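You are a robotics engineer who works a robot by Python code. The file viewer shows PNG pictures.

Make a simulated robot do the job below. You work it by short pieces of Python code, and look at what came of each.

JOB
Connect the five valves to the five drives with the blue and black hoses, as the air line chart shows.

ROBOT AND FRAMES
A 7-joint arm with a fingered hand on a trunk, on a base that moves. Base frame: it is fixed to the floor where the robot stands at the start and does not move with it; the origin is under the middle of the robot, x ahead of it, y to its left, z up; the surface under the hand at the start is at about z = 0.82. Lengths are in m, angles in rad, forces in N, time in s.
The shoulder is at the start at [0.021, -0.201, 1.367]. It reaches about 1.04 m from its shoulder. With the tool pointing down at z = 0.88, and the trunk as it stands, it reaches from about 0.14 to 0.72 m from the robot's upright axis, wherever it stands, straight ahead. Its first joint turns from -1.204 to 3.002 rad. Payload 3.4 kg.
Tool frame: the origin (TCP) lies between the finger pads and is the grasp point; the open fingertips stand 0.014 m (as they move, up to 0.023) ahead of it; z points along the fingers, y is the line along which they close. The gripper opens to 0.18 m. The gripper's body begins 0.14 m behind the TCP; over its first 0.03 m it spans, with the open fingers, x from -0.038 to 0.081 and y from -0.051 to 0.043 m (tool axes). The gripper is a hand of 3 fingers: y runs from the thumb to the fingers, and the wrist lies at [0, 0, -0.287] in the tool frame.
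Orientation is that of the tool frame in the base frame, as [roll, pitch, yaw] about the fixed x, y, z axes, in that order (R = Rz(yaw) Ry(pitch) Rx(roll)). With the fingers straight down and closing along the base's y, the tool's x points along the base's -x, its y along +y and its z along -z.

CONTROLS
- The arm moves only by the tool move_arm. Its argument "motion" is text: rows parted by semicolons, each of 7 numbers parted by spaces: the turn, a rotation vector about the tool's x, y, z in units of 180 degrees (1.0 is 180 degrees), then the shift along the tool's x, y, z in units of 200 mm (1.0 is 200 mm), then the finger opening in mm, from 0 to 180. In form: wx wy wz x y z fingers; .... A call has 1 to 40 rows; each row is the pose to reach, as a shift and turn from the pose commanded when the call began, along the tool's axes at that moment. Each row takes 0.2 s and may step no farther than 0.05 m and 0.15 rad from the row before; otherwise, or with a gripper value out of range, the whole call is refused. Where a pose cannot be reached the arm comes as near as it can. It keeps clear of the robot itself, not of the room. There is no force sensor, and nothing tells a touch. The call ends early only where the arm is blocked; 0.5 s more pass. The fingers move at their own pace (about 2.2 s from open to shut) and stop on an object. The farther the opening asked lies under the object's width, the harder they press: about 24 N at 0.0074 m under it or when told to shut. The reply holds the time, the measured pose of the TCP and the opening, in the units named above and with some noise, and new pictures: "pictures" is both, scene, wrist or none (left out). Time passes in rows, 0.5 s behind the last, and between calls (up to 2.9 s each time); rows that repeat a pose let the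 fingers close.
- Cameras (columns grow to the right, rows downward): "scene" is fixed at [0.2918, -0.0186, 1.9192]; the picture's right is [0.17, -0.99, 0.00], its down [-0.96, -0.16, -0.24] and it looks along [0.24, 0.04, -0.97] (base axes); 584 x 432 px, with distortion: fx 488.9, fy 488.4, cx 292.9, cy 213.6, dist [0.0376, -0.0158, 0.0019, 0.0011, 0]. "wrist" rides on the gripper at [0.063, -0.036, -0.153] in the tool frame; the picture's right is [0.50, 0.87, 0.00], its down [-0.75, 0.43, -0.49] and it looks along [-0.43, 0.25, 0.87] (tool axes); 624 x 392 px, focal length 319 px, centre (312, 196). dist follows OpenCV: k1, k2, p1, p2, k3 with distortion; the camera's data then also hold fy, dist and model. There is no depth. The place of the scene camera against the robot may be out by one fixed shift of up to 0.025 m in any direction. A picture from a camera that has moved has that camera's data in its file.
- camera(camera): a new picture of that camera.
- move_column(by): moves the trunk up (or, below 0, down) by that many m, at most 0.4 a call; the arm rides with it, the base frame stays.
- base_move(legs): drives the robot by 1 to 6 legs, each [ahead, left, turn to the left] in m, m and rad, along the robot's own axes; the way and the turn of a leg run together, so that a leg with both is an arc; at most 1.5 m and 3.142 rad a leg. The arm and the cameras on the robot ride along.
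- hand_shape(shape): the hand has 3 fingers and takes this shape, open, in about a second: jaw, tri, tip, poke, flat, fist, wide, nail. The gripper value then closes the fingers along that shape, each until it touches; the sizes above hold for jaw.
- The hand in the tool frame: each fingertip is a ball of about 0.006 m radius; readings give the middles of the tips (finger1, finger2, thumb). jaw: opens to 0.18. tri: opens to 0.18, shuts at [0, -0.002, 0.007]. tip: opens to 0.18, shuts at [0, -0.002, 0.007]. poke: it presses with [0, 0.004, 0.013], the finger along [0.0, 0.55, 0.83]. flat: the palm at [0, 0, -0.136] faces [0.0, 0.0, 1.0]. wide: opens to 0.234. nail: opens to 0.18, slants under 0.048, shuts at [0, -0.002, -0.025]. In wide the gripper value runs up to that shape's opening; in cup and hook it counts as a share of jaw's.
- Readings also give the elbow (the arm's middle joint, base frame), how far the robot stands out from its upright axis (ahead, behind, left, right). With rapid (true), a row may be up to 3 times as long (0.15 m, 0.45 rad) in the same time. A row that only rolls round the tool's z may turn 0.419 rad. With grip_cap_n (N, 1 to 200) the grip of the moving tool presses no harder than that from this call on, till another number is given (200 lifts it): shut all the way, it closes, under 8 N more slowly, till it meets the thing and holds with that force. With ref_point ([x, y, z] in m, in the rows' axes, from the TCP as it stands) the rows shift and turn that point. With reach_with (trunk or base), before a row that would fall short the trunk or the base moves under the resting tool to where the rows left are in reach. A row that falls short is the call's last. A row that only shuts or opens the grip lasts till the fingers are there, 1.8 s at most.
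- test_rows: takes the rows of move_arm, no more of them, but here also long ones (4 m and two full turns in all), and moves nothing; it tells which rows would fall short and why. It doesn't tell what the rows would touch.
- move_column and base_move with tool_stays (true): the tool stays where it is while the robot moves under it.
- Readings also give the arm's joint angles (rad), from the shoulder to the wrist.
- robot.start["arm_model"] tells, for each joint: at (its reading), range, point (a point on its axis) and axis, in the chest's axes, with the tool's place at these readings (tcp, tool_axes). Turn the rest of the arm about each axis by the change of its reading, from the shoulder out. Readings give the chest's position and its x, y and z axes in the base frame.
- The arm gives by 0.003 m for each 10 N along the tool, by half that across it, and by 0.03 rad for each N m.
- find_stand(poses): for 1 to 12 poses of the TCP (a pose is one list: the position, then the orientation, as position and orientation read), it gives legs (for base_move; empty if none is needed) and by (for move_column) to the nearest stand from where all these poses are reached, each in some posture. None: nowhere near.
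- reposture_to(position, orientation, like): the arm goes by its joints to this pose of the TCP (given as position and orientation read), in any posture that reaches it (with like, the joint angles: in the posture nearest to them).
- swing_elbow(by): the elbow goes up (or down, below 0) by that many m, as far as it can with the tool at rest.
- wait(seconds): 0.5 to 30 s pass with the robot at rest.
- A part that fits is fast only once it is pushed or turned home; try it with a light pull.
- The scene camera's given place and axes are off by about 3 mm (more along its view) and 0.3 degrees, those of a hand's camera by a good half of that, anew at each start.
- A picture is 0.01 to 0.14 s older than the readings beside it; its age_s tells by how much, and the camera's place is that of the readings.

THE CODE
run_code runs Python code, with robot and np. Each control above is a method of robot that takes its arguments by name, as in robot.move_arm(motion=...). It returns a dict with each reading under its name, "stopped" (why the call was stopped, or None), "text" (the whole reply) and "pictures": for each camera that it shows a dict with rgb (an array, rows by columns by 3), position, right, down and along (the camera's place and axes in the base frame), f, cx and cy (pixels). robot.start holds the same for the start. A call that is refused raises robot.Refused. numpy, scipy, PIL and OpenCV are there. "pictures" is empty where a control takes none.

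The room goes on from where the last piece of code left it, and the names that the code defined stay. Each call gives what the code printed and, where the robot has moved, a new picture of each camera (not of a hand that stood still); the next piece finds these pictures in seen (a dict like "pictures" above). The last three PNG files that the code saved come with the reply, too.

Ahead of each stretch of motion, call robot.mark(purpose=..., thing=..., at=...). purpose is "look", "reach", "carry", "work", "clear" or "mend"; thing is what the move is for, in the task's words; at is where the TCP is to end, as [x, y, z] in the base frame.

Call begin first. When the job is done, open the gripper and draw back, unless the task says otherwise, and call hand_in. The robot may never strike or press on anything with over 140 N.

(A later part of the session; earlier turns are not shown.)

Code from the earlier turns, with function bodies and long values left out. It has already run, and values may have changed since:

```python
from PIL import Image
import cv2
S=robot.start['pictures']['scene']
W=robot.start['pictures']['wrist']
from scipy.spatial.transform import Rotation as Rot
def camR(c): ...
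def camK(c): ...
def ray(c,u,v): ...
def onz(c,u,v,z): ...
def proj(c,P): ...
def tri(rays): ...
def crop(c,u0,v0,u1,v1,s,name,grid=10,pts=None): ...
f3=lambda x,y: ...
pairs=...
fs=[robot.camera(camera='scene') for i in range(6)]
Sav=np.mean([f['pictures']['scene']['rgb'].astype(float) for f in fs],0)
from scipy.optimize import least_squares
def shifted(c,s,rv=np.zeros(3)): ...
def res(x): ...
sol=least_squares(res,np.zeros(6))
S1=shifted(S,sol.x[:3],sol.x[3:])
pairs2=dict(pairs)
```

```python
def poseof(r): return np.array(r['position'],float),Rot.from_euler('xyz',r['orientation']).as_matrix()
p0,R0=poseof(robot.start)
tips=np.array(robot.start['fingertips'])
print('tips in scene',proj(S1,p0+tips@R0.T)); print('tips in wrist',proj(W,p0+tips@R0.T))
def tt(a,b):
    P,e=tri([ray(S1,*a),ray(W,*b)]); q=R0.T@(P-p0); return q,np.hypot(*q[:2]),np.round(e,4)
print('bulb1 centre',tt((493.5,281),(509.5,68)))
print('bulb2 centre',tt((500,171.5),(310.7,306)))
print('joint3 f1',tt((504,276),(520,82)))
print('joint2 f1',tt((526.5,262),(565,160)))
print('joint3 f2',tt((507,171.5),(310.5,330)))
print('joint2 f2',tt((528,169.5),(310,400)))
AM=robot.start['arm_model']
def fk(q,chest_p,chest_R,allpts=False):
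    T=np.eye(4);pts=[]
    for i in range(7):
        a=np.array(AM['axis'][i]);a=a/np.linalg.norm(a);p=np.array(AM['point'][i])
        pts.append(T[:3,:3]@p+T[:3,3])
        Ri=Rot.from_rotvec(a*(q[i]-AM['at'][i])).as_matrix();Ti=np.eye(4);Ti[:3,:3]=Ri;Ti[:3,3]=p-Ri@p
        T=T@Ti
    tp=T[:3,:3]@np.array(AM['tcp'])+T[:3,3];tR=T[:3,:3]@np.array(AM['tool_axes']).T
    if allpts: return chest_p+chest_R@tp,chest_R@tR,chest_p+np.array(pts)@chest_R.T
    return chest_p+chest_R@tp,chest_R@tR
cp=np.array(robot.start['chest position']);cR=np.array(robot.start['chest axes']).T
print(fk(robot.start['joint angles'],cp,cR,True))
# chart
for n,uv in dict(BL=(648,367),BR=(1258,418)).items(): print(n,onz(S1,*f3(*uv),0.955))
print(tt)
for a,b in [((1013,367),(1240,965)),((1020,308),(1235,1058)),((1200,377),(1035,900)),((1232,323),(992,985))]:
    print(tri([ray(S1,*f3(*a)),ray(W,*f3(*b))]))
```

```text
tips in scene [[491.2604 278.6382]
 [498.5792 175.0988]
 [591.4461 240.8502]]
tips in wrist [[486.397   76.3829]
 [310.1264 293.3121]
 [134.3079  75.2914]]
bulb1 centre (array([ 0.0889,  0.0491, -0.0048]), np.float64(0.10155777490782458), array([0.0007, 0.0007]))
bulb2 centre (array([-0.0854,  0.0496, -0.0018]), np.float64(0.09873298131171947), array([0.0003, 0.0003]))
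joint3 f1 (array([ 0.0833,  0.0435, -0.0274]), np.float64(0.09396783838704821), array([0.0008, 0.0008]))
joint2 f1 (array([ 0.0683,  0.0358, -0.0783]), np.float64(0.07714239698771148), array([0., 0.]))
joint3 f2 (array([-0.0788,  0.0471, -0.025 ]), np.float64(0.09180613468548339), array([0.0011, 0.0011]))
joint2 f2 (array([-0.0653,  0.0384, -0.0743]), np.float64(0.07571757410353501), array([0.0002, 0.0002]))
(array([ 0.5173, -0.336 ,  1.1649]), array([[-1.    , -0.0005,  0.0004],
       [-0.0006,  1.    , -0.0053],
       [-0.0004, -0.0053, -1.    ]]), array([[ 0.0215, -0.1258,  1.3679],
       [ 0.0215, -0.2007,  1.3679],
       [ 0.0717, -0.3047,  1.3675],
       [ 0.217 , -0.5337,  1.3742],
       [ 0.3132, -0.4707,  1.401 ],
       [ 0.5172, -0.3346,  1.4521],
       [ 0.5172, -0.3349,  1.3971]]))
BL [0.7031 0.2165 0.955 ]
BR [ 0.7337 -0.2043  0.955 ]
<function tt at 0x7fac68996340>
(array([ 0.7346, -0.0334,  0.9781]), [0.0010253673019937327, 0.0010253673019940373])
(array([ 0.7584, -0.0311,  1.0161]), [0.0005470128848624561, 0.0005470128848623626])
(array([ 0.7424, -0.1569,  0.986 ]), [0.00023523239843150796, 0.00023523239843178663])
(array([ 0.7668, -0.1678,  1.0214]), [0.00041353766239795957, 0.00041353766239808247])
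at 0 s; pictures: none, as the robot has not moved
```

```python
def unit(v): v=np.array(v,float); return v/np.linalg.norm(v)
AZ={'T':-90,'F1':30,'F2':150}
def toolR(a,up,th,third='T'):
    # a: pin direction; up: side (perpendicular to a) on which the hand and third finger lie; th angle between a and tool z
    a=unit(a);up=unit(np.array(up,float)-a*(a@np.array(up,float)))
    z=np.cos(th)*a-np.sin(th)*up; t=np.sin(th)*a+np.cos(th)*up; s=np.cross(z,t)
    az=np.radians(AZ[third]); x=np.cos(az)*t-np.sin(az)*s; y=np.cross(z,x)
    return np.array([x,y,z]).T
def eul(R): return Rot.from_matrix(R).as_euler('xyz')
lo=np.array(AM['range'])[:,0];hi=np.array(AM['range'])[:,1]
def ik(p,R,q0,cp=cp,cR=cR,w=0.002):
    def f(q):
        pp,RR=fk(q,cp,cR); return np.r_[(pp-p)*3,Rot.from_matrix(RR@R.T).as_rotvec(),w*(q-q0)]
    s=least_squares(f,np.clip(q0,lo+.03,hi-.03),bounds=(lo+.02,hi-.02),max_nfev=60); return s.x,np.linalg.norm(s.fun[:6])
q0=np.array(robot.start['joint angles'])
U=np.array([np.cos(.07),np.sin(.07),0]);V=np.array([-U[1],U[0],0]);Z=np.array([0,0,1.])
plugs=dict(k1n=(0.3515,-0.283),k2n=(0.3749,-0.3264),k3n=(0.42,-0.392),k4n=(0.3554,-0.408),k5n=(0.458,-0.4746),k1f=(0.8,-0.231),k2f=(0.825,-0.313),k3f=(0.87,-0.347),k4f=(0.805,-0.371),k5f=(0.908,-0.4355),
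 b1n=(0.407,0.41),b2n=(0.365,0.374),b3n=(0.331,0.317),b4n=(0.3256,0.268),b5n=(0.406,0.247),b1f=(0.8515,0.4895),b2f=(0.8126,0.4217),b3f=(0.779,0.374),b4f=(0.773,0.3426),b5f=(0.857,0.28))
for k in ['k1n','k2n','k4n','k5n','k2f','k5f','b1n','b4n','b1f','b4f']:
  for th in (30,40):
    a=-U if k[2]=='n' else U
    for third in ('T','F1'):
        R=toolR(a,Z,np.radians(th),third);p=np.r_[plugs[k],0.83]
        q,e=ik(p,R,q0)
        fs_=robot.find_stand(poses=[list(p)+list(eul(R))])
        print(k,th,third,np.round(q,2),round(e,3),fs_['text'].replace('\n',' | ')[:160])
```

```text
k1n 30 T [ 1.04  0.54 -1.66  1.09  1.84 -1.96  0.54] 0.0 legs: [] | by: -0.2
k1n 30 F1 [ 1.01  0.54 -1.59  1.09  1.79 -1.99 -1.55] 0.0 legs: [] | by: -0.2
k1n 40 T [ 1.08  0.68 -1.68  1.38  1.79 -1.79  0.65] 0.0 legs: [] | by: -0.1
k1n 40 F1 [ 1.02  0.69 -1.57  1.38  1.74 -1.85 -1.43] 0.0 legs: [] | by: -0.1
k2n 30 T [ 1.06  0.49 -1.69  0.89  1.8  -1.99  0.37] 0.0 legs: [] | by: -0.3
k2n 30 F1 [ 1.06  0.49 -1.69  0.89  1.8  -1.99 -1.73] 0.0 legs: [] | by: -0.3
k2n 40 T [ 1.08  0.67 -1.65  1.24  1.75 -1.84  0.52] 0.0 legs: [] | by: -0.2
k2n 40 F1 [ 1.03  0.68 -1.57  1.24  1.7  -1.88 -1.57] 0.0 legs: [] | by: -0.2
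k4n 30 T [ 1.03  0.6  -1.68  0.88  1.72 -1.99  0.24] 0.0 legs: [] | by: -0.3
k4n 30 F1 [ 1.03  0.6  -1.68  0.88  1.72 -1.99 -1.85] 0.0 legs: [] | by: -0.3
k4n 40 T [ 1.06  0.79 -1.66  1.23  1.7  -1.84  0.39] 0.0 legs: [] | by: -0.2
k4n 40 F1 [ 1.03  0.79 -1.6   1.23  1.67 -1.86 -1.7 ] 0.0 legs: [] | by: -0.2
k5n 30 T [ 1.08  0.39 -1.71  0.35  1.57 -1.96 -0.13] 0.179 legs: [[0.075, 0.0, 0.0]] | by: -0.3
k5n 30 F1 [ 1.08  0.39 -1.71  0.35  1.57 -1.96 -2.23] 0.179 legs: [[0.075, 0.0, 0.0]] | by: -0.3
k5n 40 T [ 1.09  0.42 -1.67  0.35  1.57 -1.87 -0.14] 0.078 legs: [] | by: -0.4
k5n 40 F1 [ 1.09  0.42 -1.67  0.35  1.57 -1.87 -2.23] 0.079 legs: [] | by: -0.4
k2f 30 T [ 0.63  0.52 -0.98  0.86 -0.32 -0.17 -1.79] 0.0 legs: [] | by: -0.2
k2f 30 F1 [ 0.49  0.14 -0.05  1.01  0.34 -0.46  0.83] 0.0 legs: [] | by: -0.2
k2f 40 T [ 0.95  0.64 -1.62  0.97  0.19 -0.28 -1.75] 0.0 legs: [] | by: -0.2
k2f 40 F1 [ 0.59  0.38 -0.57  1.01  0.37 -0.56  1.35] 0.0 legs: [] | by: -0.2
k5f 30 T [ 1.07  0.38 -2.21  0.35  1.57  0.22 -2.58] 0.106 legs: [] | by: -0.4
k5f 30 F1 [ 0.96  0.37 -0.78  0.35  1.57 -0.22  0.28] 0.105 legs: [] | by: -0.4
k5f 40 T [ 1.11  0.44 -1.79  0.48  1.57 -0.12 -2.98] 0.121 legs: [] | by: -0.4
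k5f 40 F1 [ 1.06  0.39 -1.28  0.35  1.57 -0.27  0.73] 0.115 legs: [] | by: -0.4
b1n 30 T [ 1.03 -0.38 -1.45  0.72  1.82 -1.58  1.12] 0.547 legs: [[0.15, 0.15, 0.0]] | by: -0.4
b1n 30 F1 [ 1.03 -0.38 -1.45  0.72  1.82 -1.58 -0.97] 0.547 legs: [[0.15, 0.15, 0.0]] | by: -0.4
b1n 40 T [ 1.05 -0.38 -1.5   0.79  1.74 -1.51  1.15] 0.473 legs: [[0.15, 0.225, 0.0]] | by: -0.2
b1n 40 F1 [ 1.05 -0.38 -1.5   0.79  1.74 -1.51 -0.94] 0.473 legs: [[0.15, 0.225, 0.0]] | by: -0.2
b4n 30 T [ 0.96 -0.38 -1.44  0.63  1.77 -1.79  1.03] 0.206 legs: [[0.075, 0.075, 0.0]] | by: -0.3
b4n 30 F1 [ 0.96 -0.38 -1.44  0.63  1.77 -1.79 -1.07] 0.206 legs: [[0.075, 0.075, 0.0]] | by: -0.3
b4n 40 T [ 0.98 -0.38 -1.5   0.71  1.72 -1.71  1.07] 0.124 legs: [[0.075, 0.075, 0.0]] | by: -0.2
b4n 40 F1 [ 0.98 -0.38 -1.5   0.71  1.72 -1.71 -1.03] 0.124 legs: [[0.075, 0.075, 0.0]] | by: -0.2
b1f 30 T [ 1.02 -0.38 -1.99  0.55  0.05 -0.6  -1.23] 0.665 legs: [[0.15, 0.225, 0.0]] | by: -0.3
b1f 30 F1 [ 1.02 -0.38 -1.99  0.55  0.05 -0.6   2.95] 0.665 legs: [[0.15, 0.225, 0.0]] | by: -0.3
b1f 40 T [ 1.07 -0.38 -1.97  0.59  0.3  -0.6  -1.4 ] 0.666 legs: [[0.15, 0.225, 0.0]] | by: -0.3
b1f 40 F1 [ 1.07 -0.38 -1.97  0.59  0.3  -0.6   2.78] 0.666 legs: [[0.15, 0.225, 0.0]] | by: -0.3
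b4f 30 T [ 0.96 -0.38 -2.04  0.51  0.05 -0.73 -1.19] 0.254 legs: [[0.075, 0.075, 0.0]] | by: -0.3
b4f 30 F1 [ 0.95 -0.38 -2.02  0.51  0.04 -0.73  2.98] 0.254 legs: [[0.075, 0.075, 0.0]] | by: -0.3
b4f 40 T [ 1.02 -0.38 -2.01  0.57  0.32 -0.73 -1.4 ] 0.251 legs: [[0.075, 0.075, 0.0]] | by: -0.3
b4f 40 F1 [ 1.02 -0.38 -2.01  0.57  0.32 -0.73  2.79] 0.252 legs: [[0.075, 0.075, 0.0]] | by: -0.3
at 0 s; pictures: scene, wrist
```

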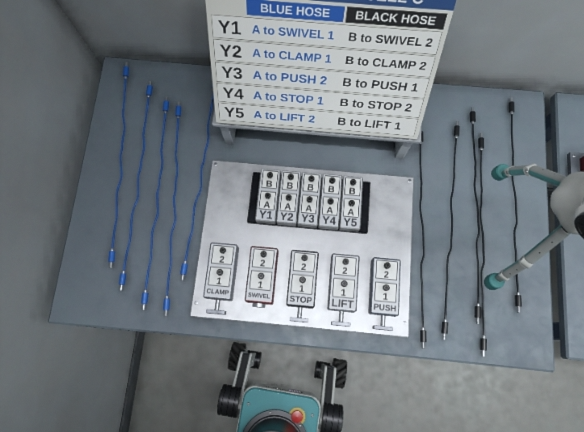

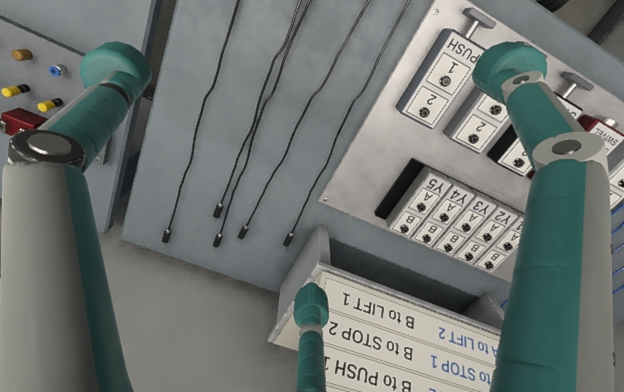

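```python
import time
AX=np.array(AM['axis']);AX=AX/np.linalg.norm(AX,axis=1)[:,None];PT=np.array(AM['point']);AT=np.array(AM['at']);TCP0=np.array(AM['tcp']);TR0=Rot.from_matrix(np.array(AM['tool_axes']).T).as_matrix()
def skew(a): return np.array([[0,-a[2],a[1]],[a[2],0,-a[0]],[-a[1],a[0],0]])
KS=[skew(a) for a in AX];KS2=[k@k for k in KS]
def fkj(q):
    R=np.eye(3);t=np.zeros(3);P=[];A=[]
    for i in range(7):
        P.append(R@PT[i]+t);A.append(R@AX[i]);d=q[i]-AT[i]
        Ri=np.eye(3)+np.sin(d)*KS[i]+(1-np.cos(d))*KS2[i]
        t=t+R@(PT[i]-Ri@PT[i]);R=R@Ri
    p=R@TCP0+t;P=np.array(P);A=np.array(A)
    return p,R@TR0,np.vstack([np.cross(A,p-P).T,A.T]),P
def ikf(p,R,q,cp,cR,it=40):
    pc=cR.T@(p-cp);Rc=cR.T@R;q=q.copy();mid=(lo+hi)/2
    for i in range(it):
        pp,RR,J,P=fkj(q);e=np.r_[pc-pp,cv2.Rodrigues(Rc@RR.T)[0].ravel()]
        Ji=J.T@np.linalg.inv(J@J.T+1e-3*np.eye(6))
        g=0.15*(np.exp(-(q-lo)/.2)-np.exp(-(hi-q)/.2))*(i<it-8)
        dq=Ji@e+(np.eye(7)-Ji@J)@g
        q=np.clip(q+dq/max(1,np.abs(dq).max()/.4),lo,hi)
    return q,np.linalg.norm(e*[3,3,3,1,1,1]),cp+P@cR.T
def stand(x,y,h,dz): return np.array([x,y,1.3674+dz]),Rot.from_euler('z',h).as_matrix()
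def report(keys,st,th,third='T'):
    out=[]
    for k in keys:
        a=-U if k[2]=='n' else U
        q,e,P=ikf(np.r_[plugs[k],.83],toolR(a,Z,np.radians(th),third),np.array([1.0,.6,-1.6,1.2,1.7,-1.8,.5]) if k[2]=='n' else np.array([.7,.5,-1.2,1.,0,-.5,-1.7]),*stand(*st))
        m=np.minimum(q-lo,hi-q)
        out.append(f"{k}:{'X%.2f'%e if e>.01 else '%.2f(j%d)'%(m.min(),m.argmin()+1)}")
    return ' '.join(out)
for st in [(0,0,0,0),(0,0,0,-.15),(.05,0,0,-.1),(.08,0,0,-.1),(.08,0,0,-.2),(0.05,.1,0,-.15),(0.05,-.1,0,-.15)]:
    print(st,report(['k1n','k2n','k3n','k4n','k5n','k1f','k2f','k3f','k5f'],st,35))
for st in [(.05,.25,0,-.15),(.1,.25,0,-.15),(.05,.2,0.4,-.15),(.0,.2,0.4,-.15),(.05,.2,0.6,-.15),(.05,.2,0.6,-.25)]:
    print(st,report(['b1n','b2n','b3n','b4n','b5n','b1f','b2f','b4f','b5f'],st,35))
```

```text
(0, 0, 0, 0) k1n:0.26(j6) k2n:0.22(j6) k3n:X0.02 k4n:0.22(j6) k5n:X0.19 k1f:0.96(j2) k2f:0.86(j4) k3f:0.44(j4) k5f:X0.14
(0, 0, 0, -0.15) k1n:0.20(j6) k2n:0.17(j6) k3n:0.09(j6) k4n:0.15(j6) k5n:X0.12 k1f:1.00(j4) k2f:0.95(j7) k3f:0.82(j7) k5f:0.11(j7)
(0.05, 0, 0, -0.1) k1n:0.26(j6) k2n:0.23(j6) k3n:0.18(j6) k4n:0.20(j6) k5n:0.09(j6) k1f:0.93(j4) k2f:1.06(j4) k3f:0.99(j7) k5f:0.80(j7)
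(0.08, 0, 0, -0.1) k1n:0.27(j6) k2n:0.24(j6) k3n:0.20(j6) k4n:0.21(j6) k5n:0.14(j6) k1f:0.83(j4) k2f:0.96(j4) k3f:1.05(j7) k5f:0.87(j7)
(0.08, 0, 0, -0.2) k1n:0.20(j6) k2n:0.17(j6) k3n:0.12(j6) k4n:0.12(j6) k5n:0.06(j6) k1f:0.63(j4) k2f:0.75(j4) k3f:0.91(j7) k5f:0.69(j7)
(0.05, 0.1, 0, -0.15) k1n:0.18(j6) k2n:0.15(j6) k3n:0.10(j6) k4n:0.12(j6) k5n:X0.04 k1f:0.88(j4) k2f:0.93(j7) k3f:0.77(j7) k5f:0.26(j3)
(0.05, -0.1, 0, -0.15) k1n:0.27(j6) k2n:0.24(j6) k3n:0.19(j6) k4n:0.21(j6) k5n:0.12(j6) k1f:0.83(j4) k2f:0.90(j4) k3f:1.02(j7) k5f:0.86(j7)
(0.05, 0.25, 0, -0.15) b1n:0.16(j6) b2n:0.28(j6) b3n:0.34(j6) b4n:0.35(j6) b5n:0.25(j6) b1f:0.10(j2) b2f:0.37(j2) b4f:0.60(j2) b5f:0.64(j2)
(0.1, 0.25, 0, -0.15) b1n:0.27(j6) b2n:0.35(j6) b3n:0.40(j6) b4n:0.40(j6) b5n:0.31(j6) b1f:0.20(j2) b2f:0.42(j2) b4f:0.63(j2) b5f:0.71(j2)
(0.05, 0.2, 0.4, -0.15) b1n:0.31(j6) b2n:0.39(j6) b3n:0.45(j6) b4n:0.45(j6) b5n:0.34(j6) b1f:0.48(j2) b2f:0.69(j2) b4f:0.61(j6) b5f:0.82(j6)
(0.0, 0.2, 0.4, -0.15) b1n:0.21(j6) b2n:0.32(j6) b3n:0.38(j6) b4n:0.39(j6) b5n:0.28(j6) b1f:0.40(j2) b2f:0.66(j2) b4f:0.72(j6) b5f:0.94(j6)
(0.05, 0.2, 0.6, -0.15) b1n:0.38(j6) b2n:0.46(j6) b3n:0.52(j6) b4n:0.52(j4) b5n:0.40(j6) b1f:0.73(j6) b2f:0.61(j6) b4f:0.55(j6) b5f:0.77(j6)
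(0.05, 0.2, 0.6, -0.25) b1n:0.34(j6) b2n:0.41(j6) b3n:0.47(j6) b4n:0.41(j4) b5n:0.32(j6) b1f:0.57(j6) b2f:0.45(j6) b4f:0.38(j6) b5f:0.63(j6)
at 0 s; pictures: none, as the robot has not moved
```

```python
from scipy.spatial.transform import Slerp
ws=[robot.camera(camera='wrist')['pictures']['wrist'] for i in range(5)]
for w in ws: print(w['position'],w['along'],w['right'])
print(np.abs(ws[0]['rgb'].astype(float)-ws[1]['rgb']).mean())
ST=dict(p=p0.copy(),R=R0.copy(),g=180.,last=robot.start)
LOG=[]
def rv(R): return Rot.from_matrix(R).as_rotvec()
def path(wps,vmax=0.04,wmax=0.12,ease=True,blend=True):
    # wps: list of (p,R,g); returns absolute poses, one per row, rounded at corners, eased at both ends
    P=[ST['p']]+[np.array(w[0],float) for w in wps];Rs=[ST['R']]+[w[1] for w in wps];G=[ST['g']]+[w[2] for w in wps]
    d=[max(np.linalg.norm(P[i+1]-P[i])/vmax,np.linalg.norm(rv(Rs[i].T@Rs[i+1]))/wmax,1e-3) for i in range(len(wps))]
    s=np.r_[0,np.cumsum(d)];L=s[-1];sl=Slerp(s,Rot.from_matrix(np.array(Rs)));P=np.array(P)
    n=int(np.ceil(L+(1.5 if ease and L>1 else 0)));n=max(n,1)
    v=np.ones(n)
    if ease and n>=3: v[0]=.5;v[-1]=.35;v[-2]=min(v[-2],.75)
    t=np.cumsum(v)/v.sum()*L;t[-1]=L;out=[]
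    for ti in t:
        h=min(.5,ti,L-ti) if blend else 0
        ts=np.clip([ti-h,ti,ti+h],0,L)
        p=np.mean([[np.interp(x,s,P[:,j]) for j in range(3)] for x in ts],0)
        out.append((p,sl(ts).mean().as_matrix(),float(np.interp(ti,s,G))))
    return out
def rows(ps):
    return '; '.join(' '.join('%.6f'%x for x in np.r_[rv(ST['R'].T@R)/np.pi,ST['R'].T@(p-ST['p'])/.2])+' %.1f'%g for p,R,g in ps)
def test(ps): return robot.test_rows(motion=rows(ps))['text']
def run(ps,quiet=False,**kw):
    while ps:
        a,ps=ps[:40],ps[40:]
        r=robot.move_arm(motion=rows(a),**kw);ST['last']=r;LOG.append(r)
        ST['p'],ST['R'],ST['g']=a[-1][0].copy(),a[-1][1].copy(),a[-1][2]
        p,R=poseof(r)
        if r['stopped'] or np.linalg.norm(p-ST['p'])>.006:
            print('!!',r['text']); return r
    if not quiet: print('t',r['clock'],'pos',p,'err mm',np.round((p-ST['p'])*1e3,1),'rot',np.round(rv(R@ST['R'].T),4),'w',r['width'],'q',np.round(r['joint angles'],2),'\ntips',np.round(np.array(r['fingertips'])*1e3,1).tolist(),'chest',r['chest position'])
    return r
TH=np.radians(35)
a1=unit(onz(S1,423.1,347.8,.827)-onz(S1,422.7,327.5,.827));print(a1)
c1=onz(S1,422.9,335.5,.827);print(c1)
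Rg=toolR(a1,Z,TH,'T')
pre=c1-Rg[:,2]*0.06+Z*0.035
ps=path([(pre,Rg,40)]);print(len(ps),test(ps))
```

```text
[ 0.4553 -0.3776  1.3145] [ 0.4261  0.2468 -0.8703] [-0.5003  0.8659  0.0006]
[ 0.4553 -0.3776  1.3145] [ 0.4261  0.2468 -0.8703] [-0.5003  0.8659  0.0006]
[ 0.4553 -0.3776  1.3145] [ 0.4261  0.2468 -0.8703] [-0.5003  0.8659  0.0006]
[ 0.4553 -0.3776  1.3145] [ 0.4261  0.2468 -0.8703] [-0.5003  0.8659  0.0006]
[ 0.4553 -0.3776  1.3145] [ 0.4261  0.2468 -0.8703] [-0.5003  0.8659  0.0006]
3.395258263561835
[-0.9934 -0.1151  0.    ]
[ 0.3498 -0.2829  0.827 ]
16 every row is in reach
fingertips at the last pose, as now bent (base frame): [[0.411, -0.192, 0.854], [0.43, -0.356, 0.854], [0.338, -0.283, 0.972]]
at 0 s; pictures: scene, wrist
```

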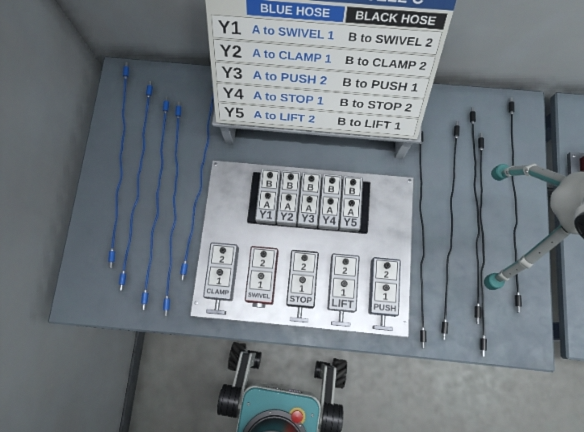

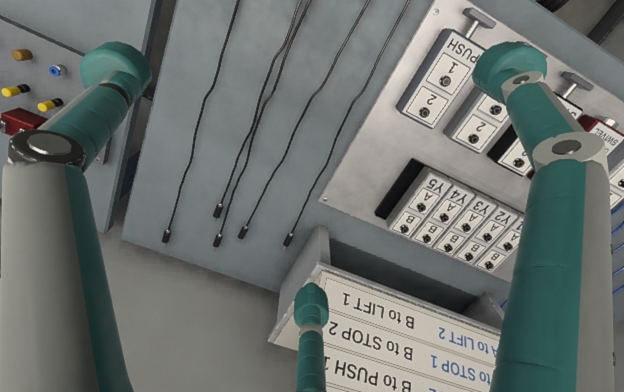

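```python
def snap(cam,n=4):
    fs=[robot.camera(camera=cam)['pictures'][cam] for i in range(n)]
    c=dict(fs[-1]);c['f32']=np.mean([f['rgb'].astype(np.float32) for f in fs],0);c['rgb']=c['f32'].round().astype(np.uint8)
    for k in('position','right','down','along'): c[k]=np.mean([f[k] for f in fs],0)
    c['tool']=poseof(ST['last']);c['cmd']=(ST['p'].copy(),ST['R'].copy());c['tips']=np.array(ST['last']['fingertips']);c['q']=np.array(ST['last']['joint angles'])
    return c
WV={'start':snap('wrist')};SV={'start':snap('scene',8)}
robot.mark(purpose='reach',thing='near plug of the first black hose',at=[float(x) for x in c1])
mid=ST['p']+(pre-ST['p'])*0.55
Rm=Slerp([0,1],Rot.from_matrix([ST['R'],Rg]))(0.45).as_matrix()
r=run(path([(mid,Rm,70)]))
WV['mid']=snap('wrist');SV['mid']=snap('scene')
Image.fromarray(WV['mid']['rgb']).resize((624*3,392*3),Image.LANCZOS).save('w.png')
print(r['text'])
```

```text
t 3.0 pos [ 0.4519 -0.3051  1.0172] err mm [-0.8  1.4  1.5] rot [-0.003  -0.0014  0.0076] w 0.0693 q [ 1.47  0.88 -1.66  1.87  1.66 -1.85  0.06] 
tips [[35.4, 19.6, 6.6], [-34.6, 19.9, 6.9], [0.0, -40.9, 7.5]] chest [0.0034, -0.0075, 1.373]
clock: 3.0
position: [0.4519, -0.3051, 1.0172]
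orientation: [-2.713, -0.182, 2.497]
width: 0.0693
shape: jaw
fingertips: [[0.0354, 0.0196, 0.0066], [-0.0346, 0.0199, 0.0069], [0.0, -0.0409, 0.0075]]
joint angles: [1.473, 0.876, -1.662, 1.871, 1.662, -1.848, 0.059]
elbow: [0.2912, -0.4742, 1.3439]
joints allow a turn about the tool's z of: [2.967, -2.967]
trunk travel left (down, up): [-0.473, 0.069]
robot x, y, heading: [0.0003, -0.0004, -0.001]
stands out: [0.622, 0.256, 0.238, 0.556]
chest position: [0.0034, -0.0075, 1.373]
chest axes: [[1.0, 0.0, -0.005], [0.0, 1.0, 0.0045], [0.005, -0.0045, 1.0]]
at 3 s; pictures: scene, wrist, w.png
```

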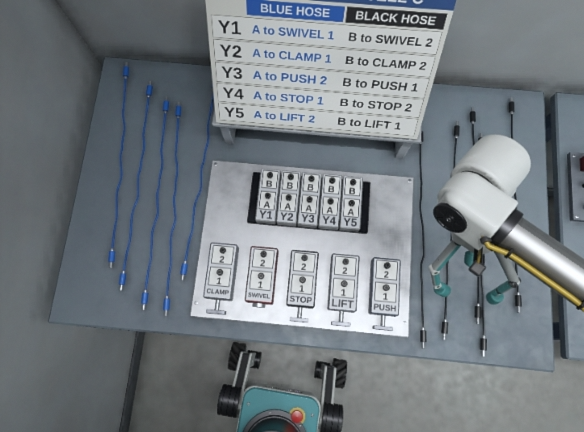

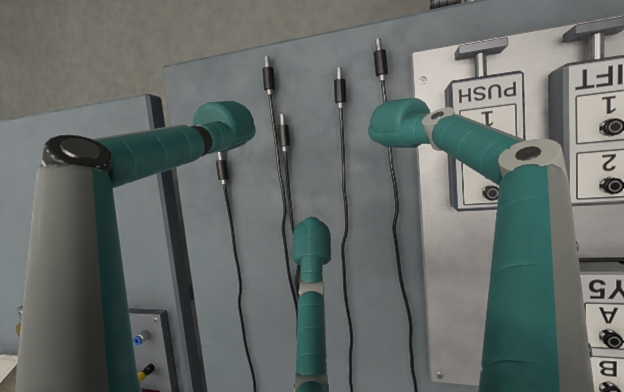

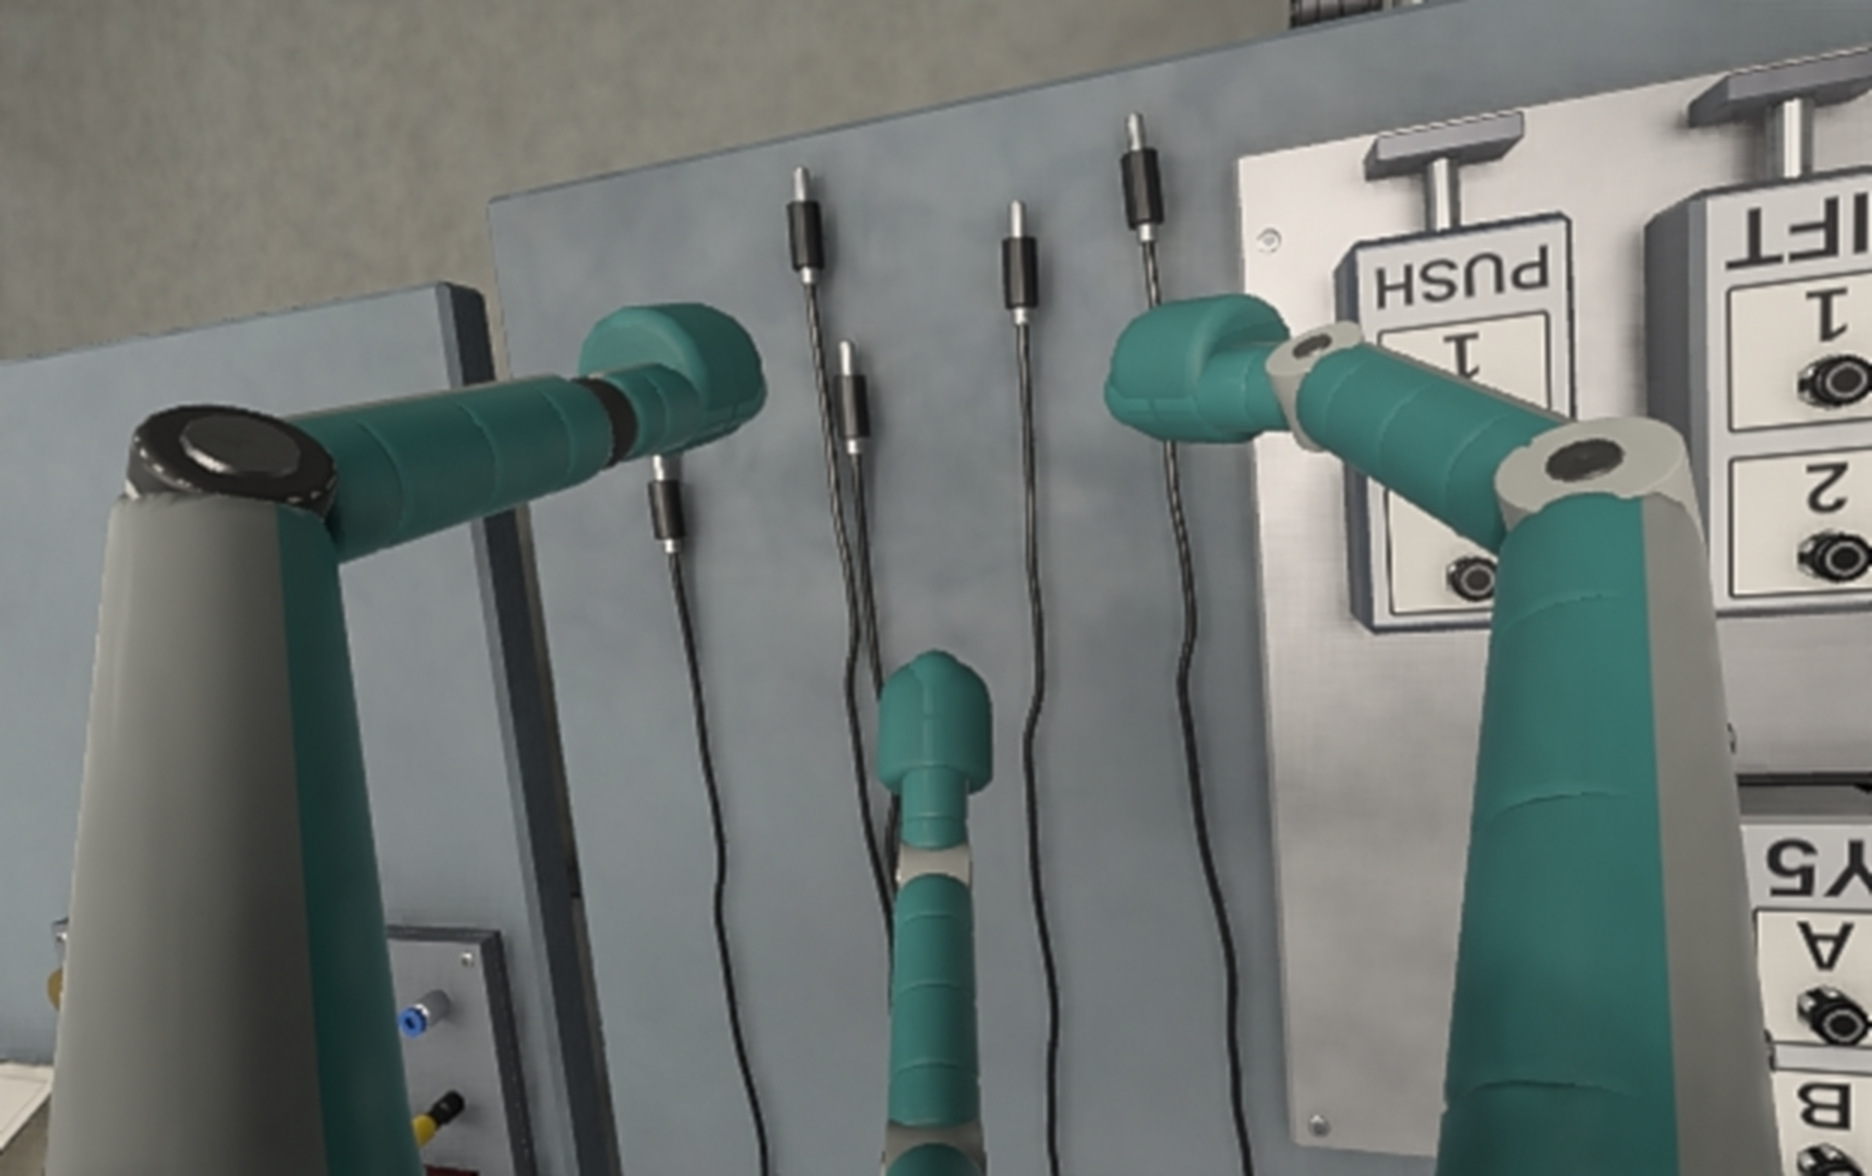

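```python
r=run(path([(pre,Rg,34)]))
WV['pre1']=snap('wrist');SV['pre1']=snap('scene')
Image.fromarray(WV['pre1']['rgb']).resize((624*3,392*3),Image.LANCZOS).save('w.png')
crop(WV['mid'],255,30,400,120,10,'a.png')
crop(WV['mid'],560,100,624,210,12,'b.png')
print(proj(WV['pre1'],c1))
```

```text
t 5.4 pos [ 0.3994 -0.2761  0.8961] err mm [ 0.8  1.2 -0.3] rot [-0.001  -0.0005  0.0008] w 0.0354 q [ 1.3   0.54 -1.89  1.2   2.01 -1.88  0.56] 
tips [[20.2, 11.3, 7.6], [-20.0, 11.8, 6.9], [-0.4, -22.8, 7.8]] chest [0.0051, -0.0051, 1.373]
[341.9285 145.9525]
at 5 s; pictures: scene, wrist, w.png, a.png, b.png
```

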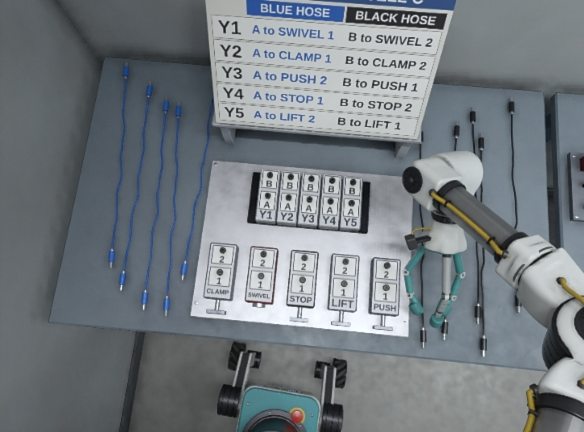

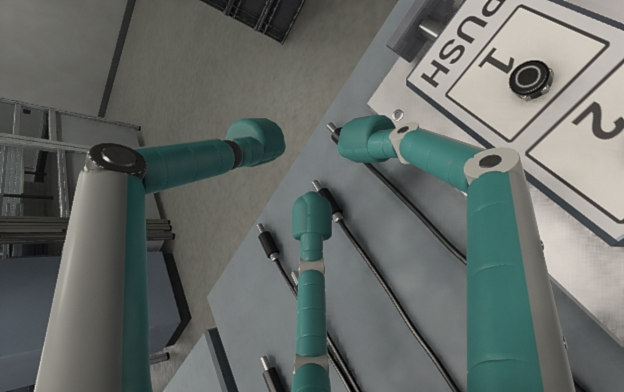

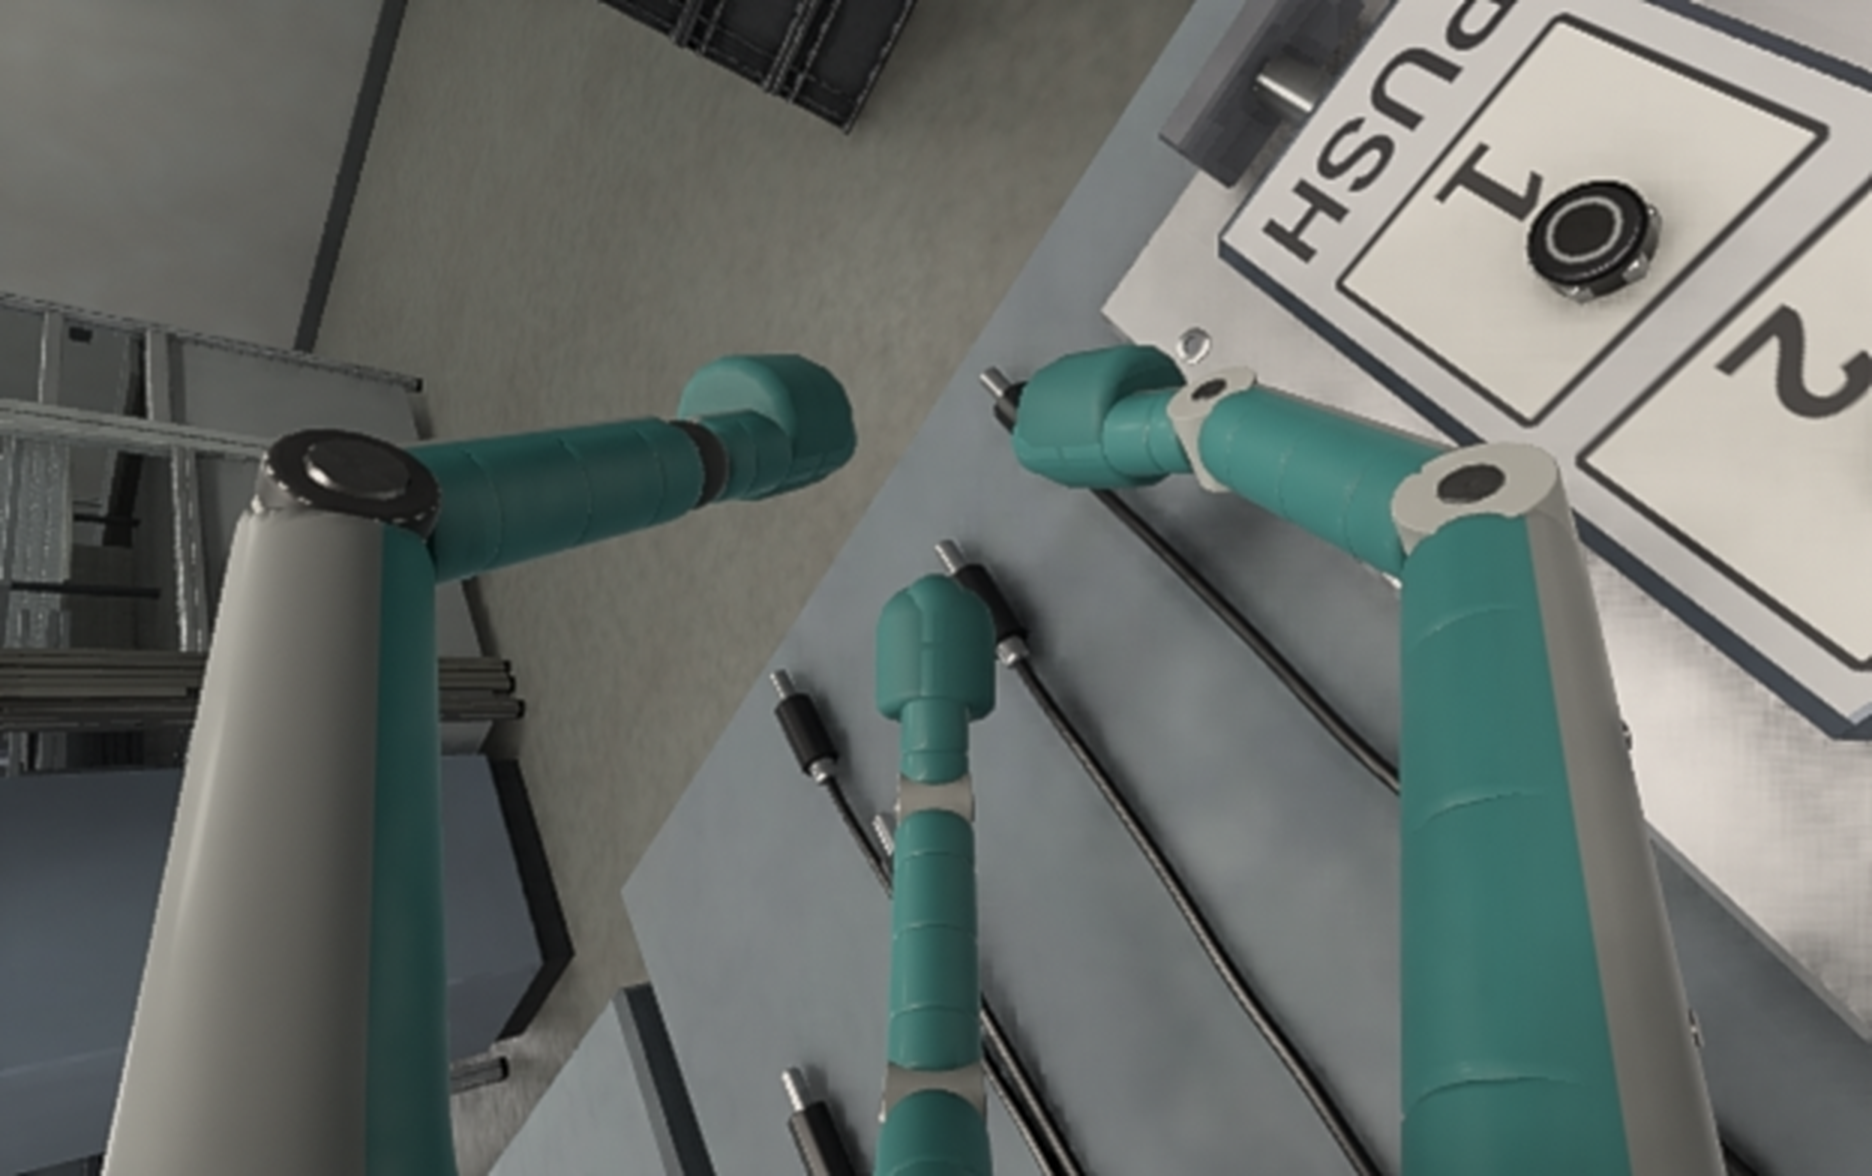

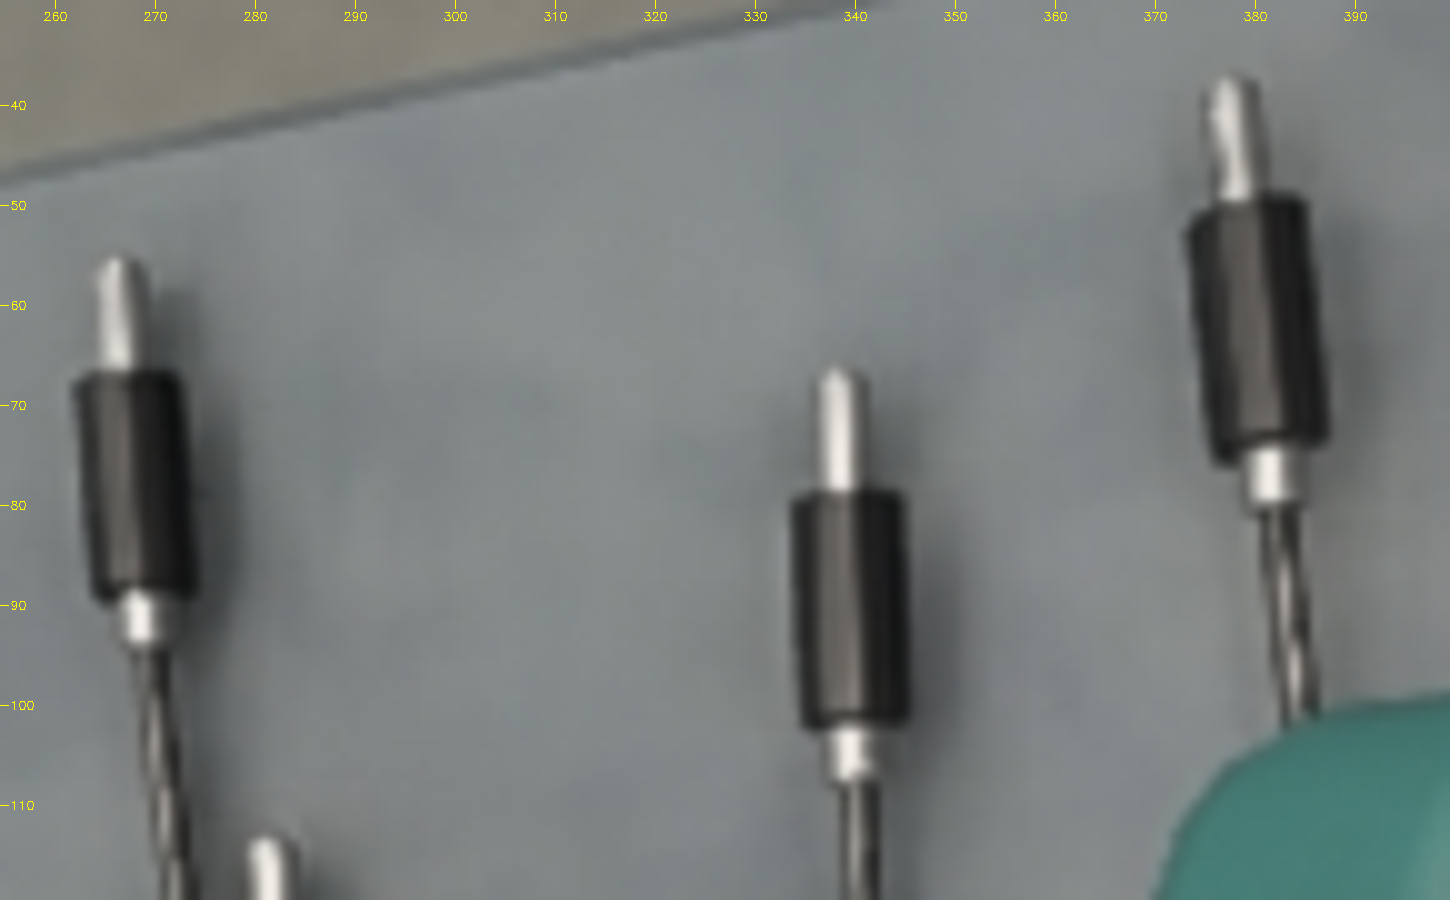

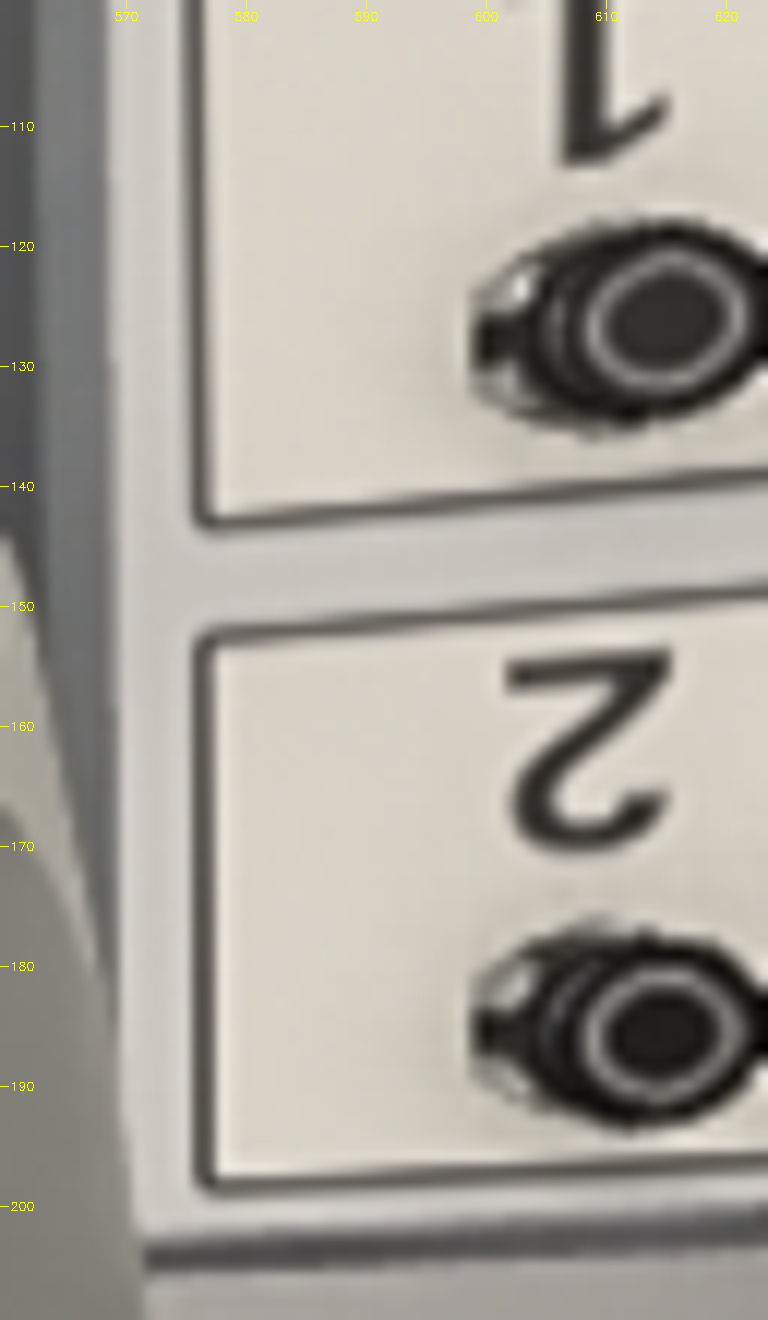

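```python
crop(WV['pre1'],240,110,360,270,9,'a.png')
crop(WV['pre1'],360,0,624,170,6,'b.png',20)
crop(WV['mid'],400,40,540,215,8,'c.png')
```

```text
at 5 s; pictures: a.png, b.png, c.png
```

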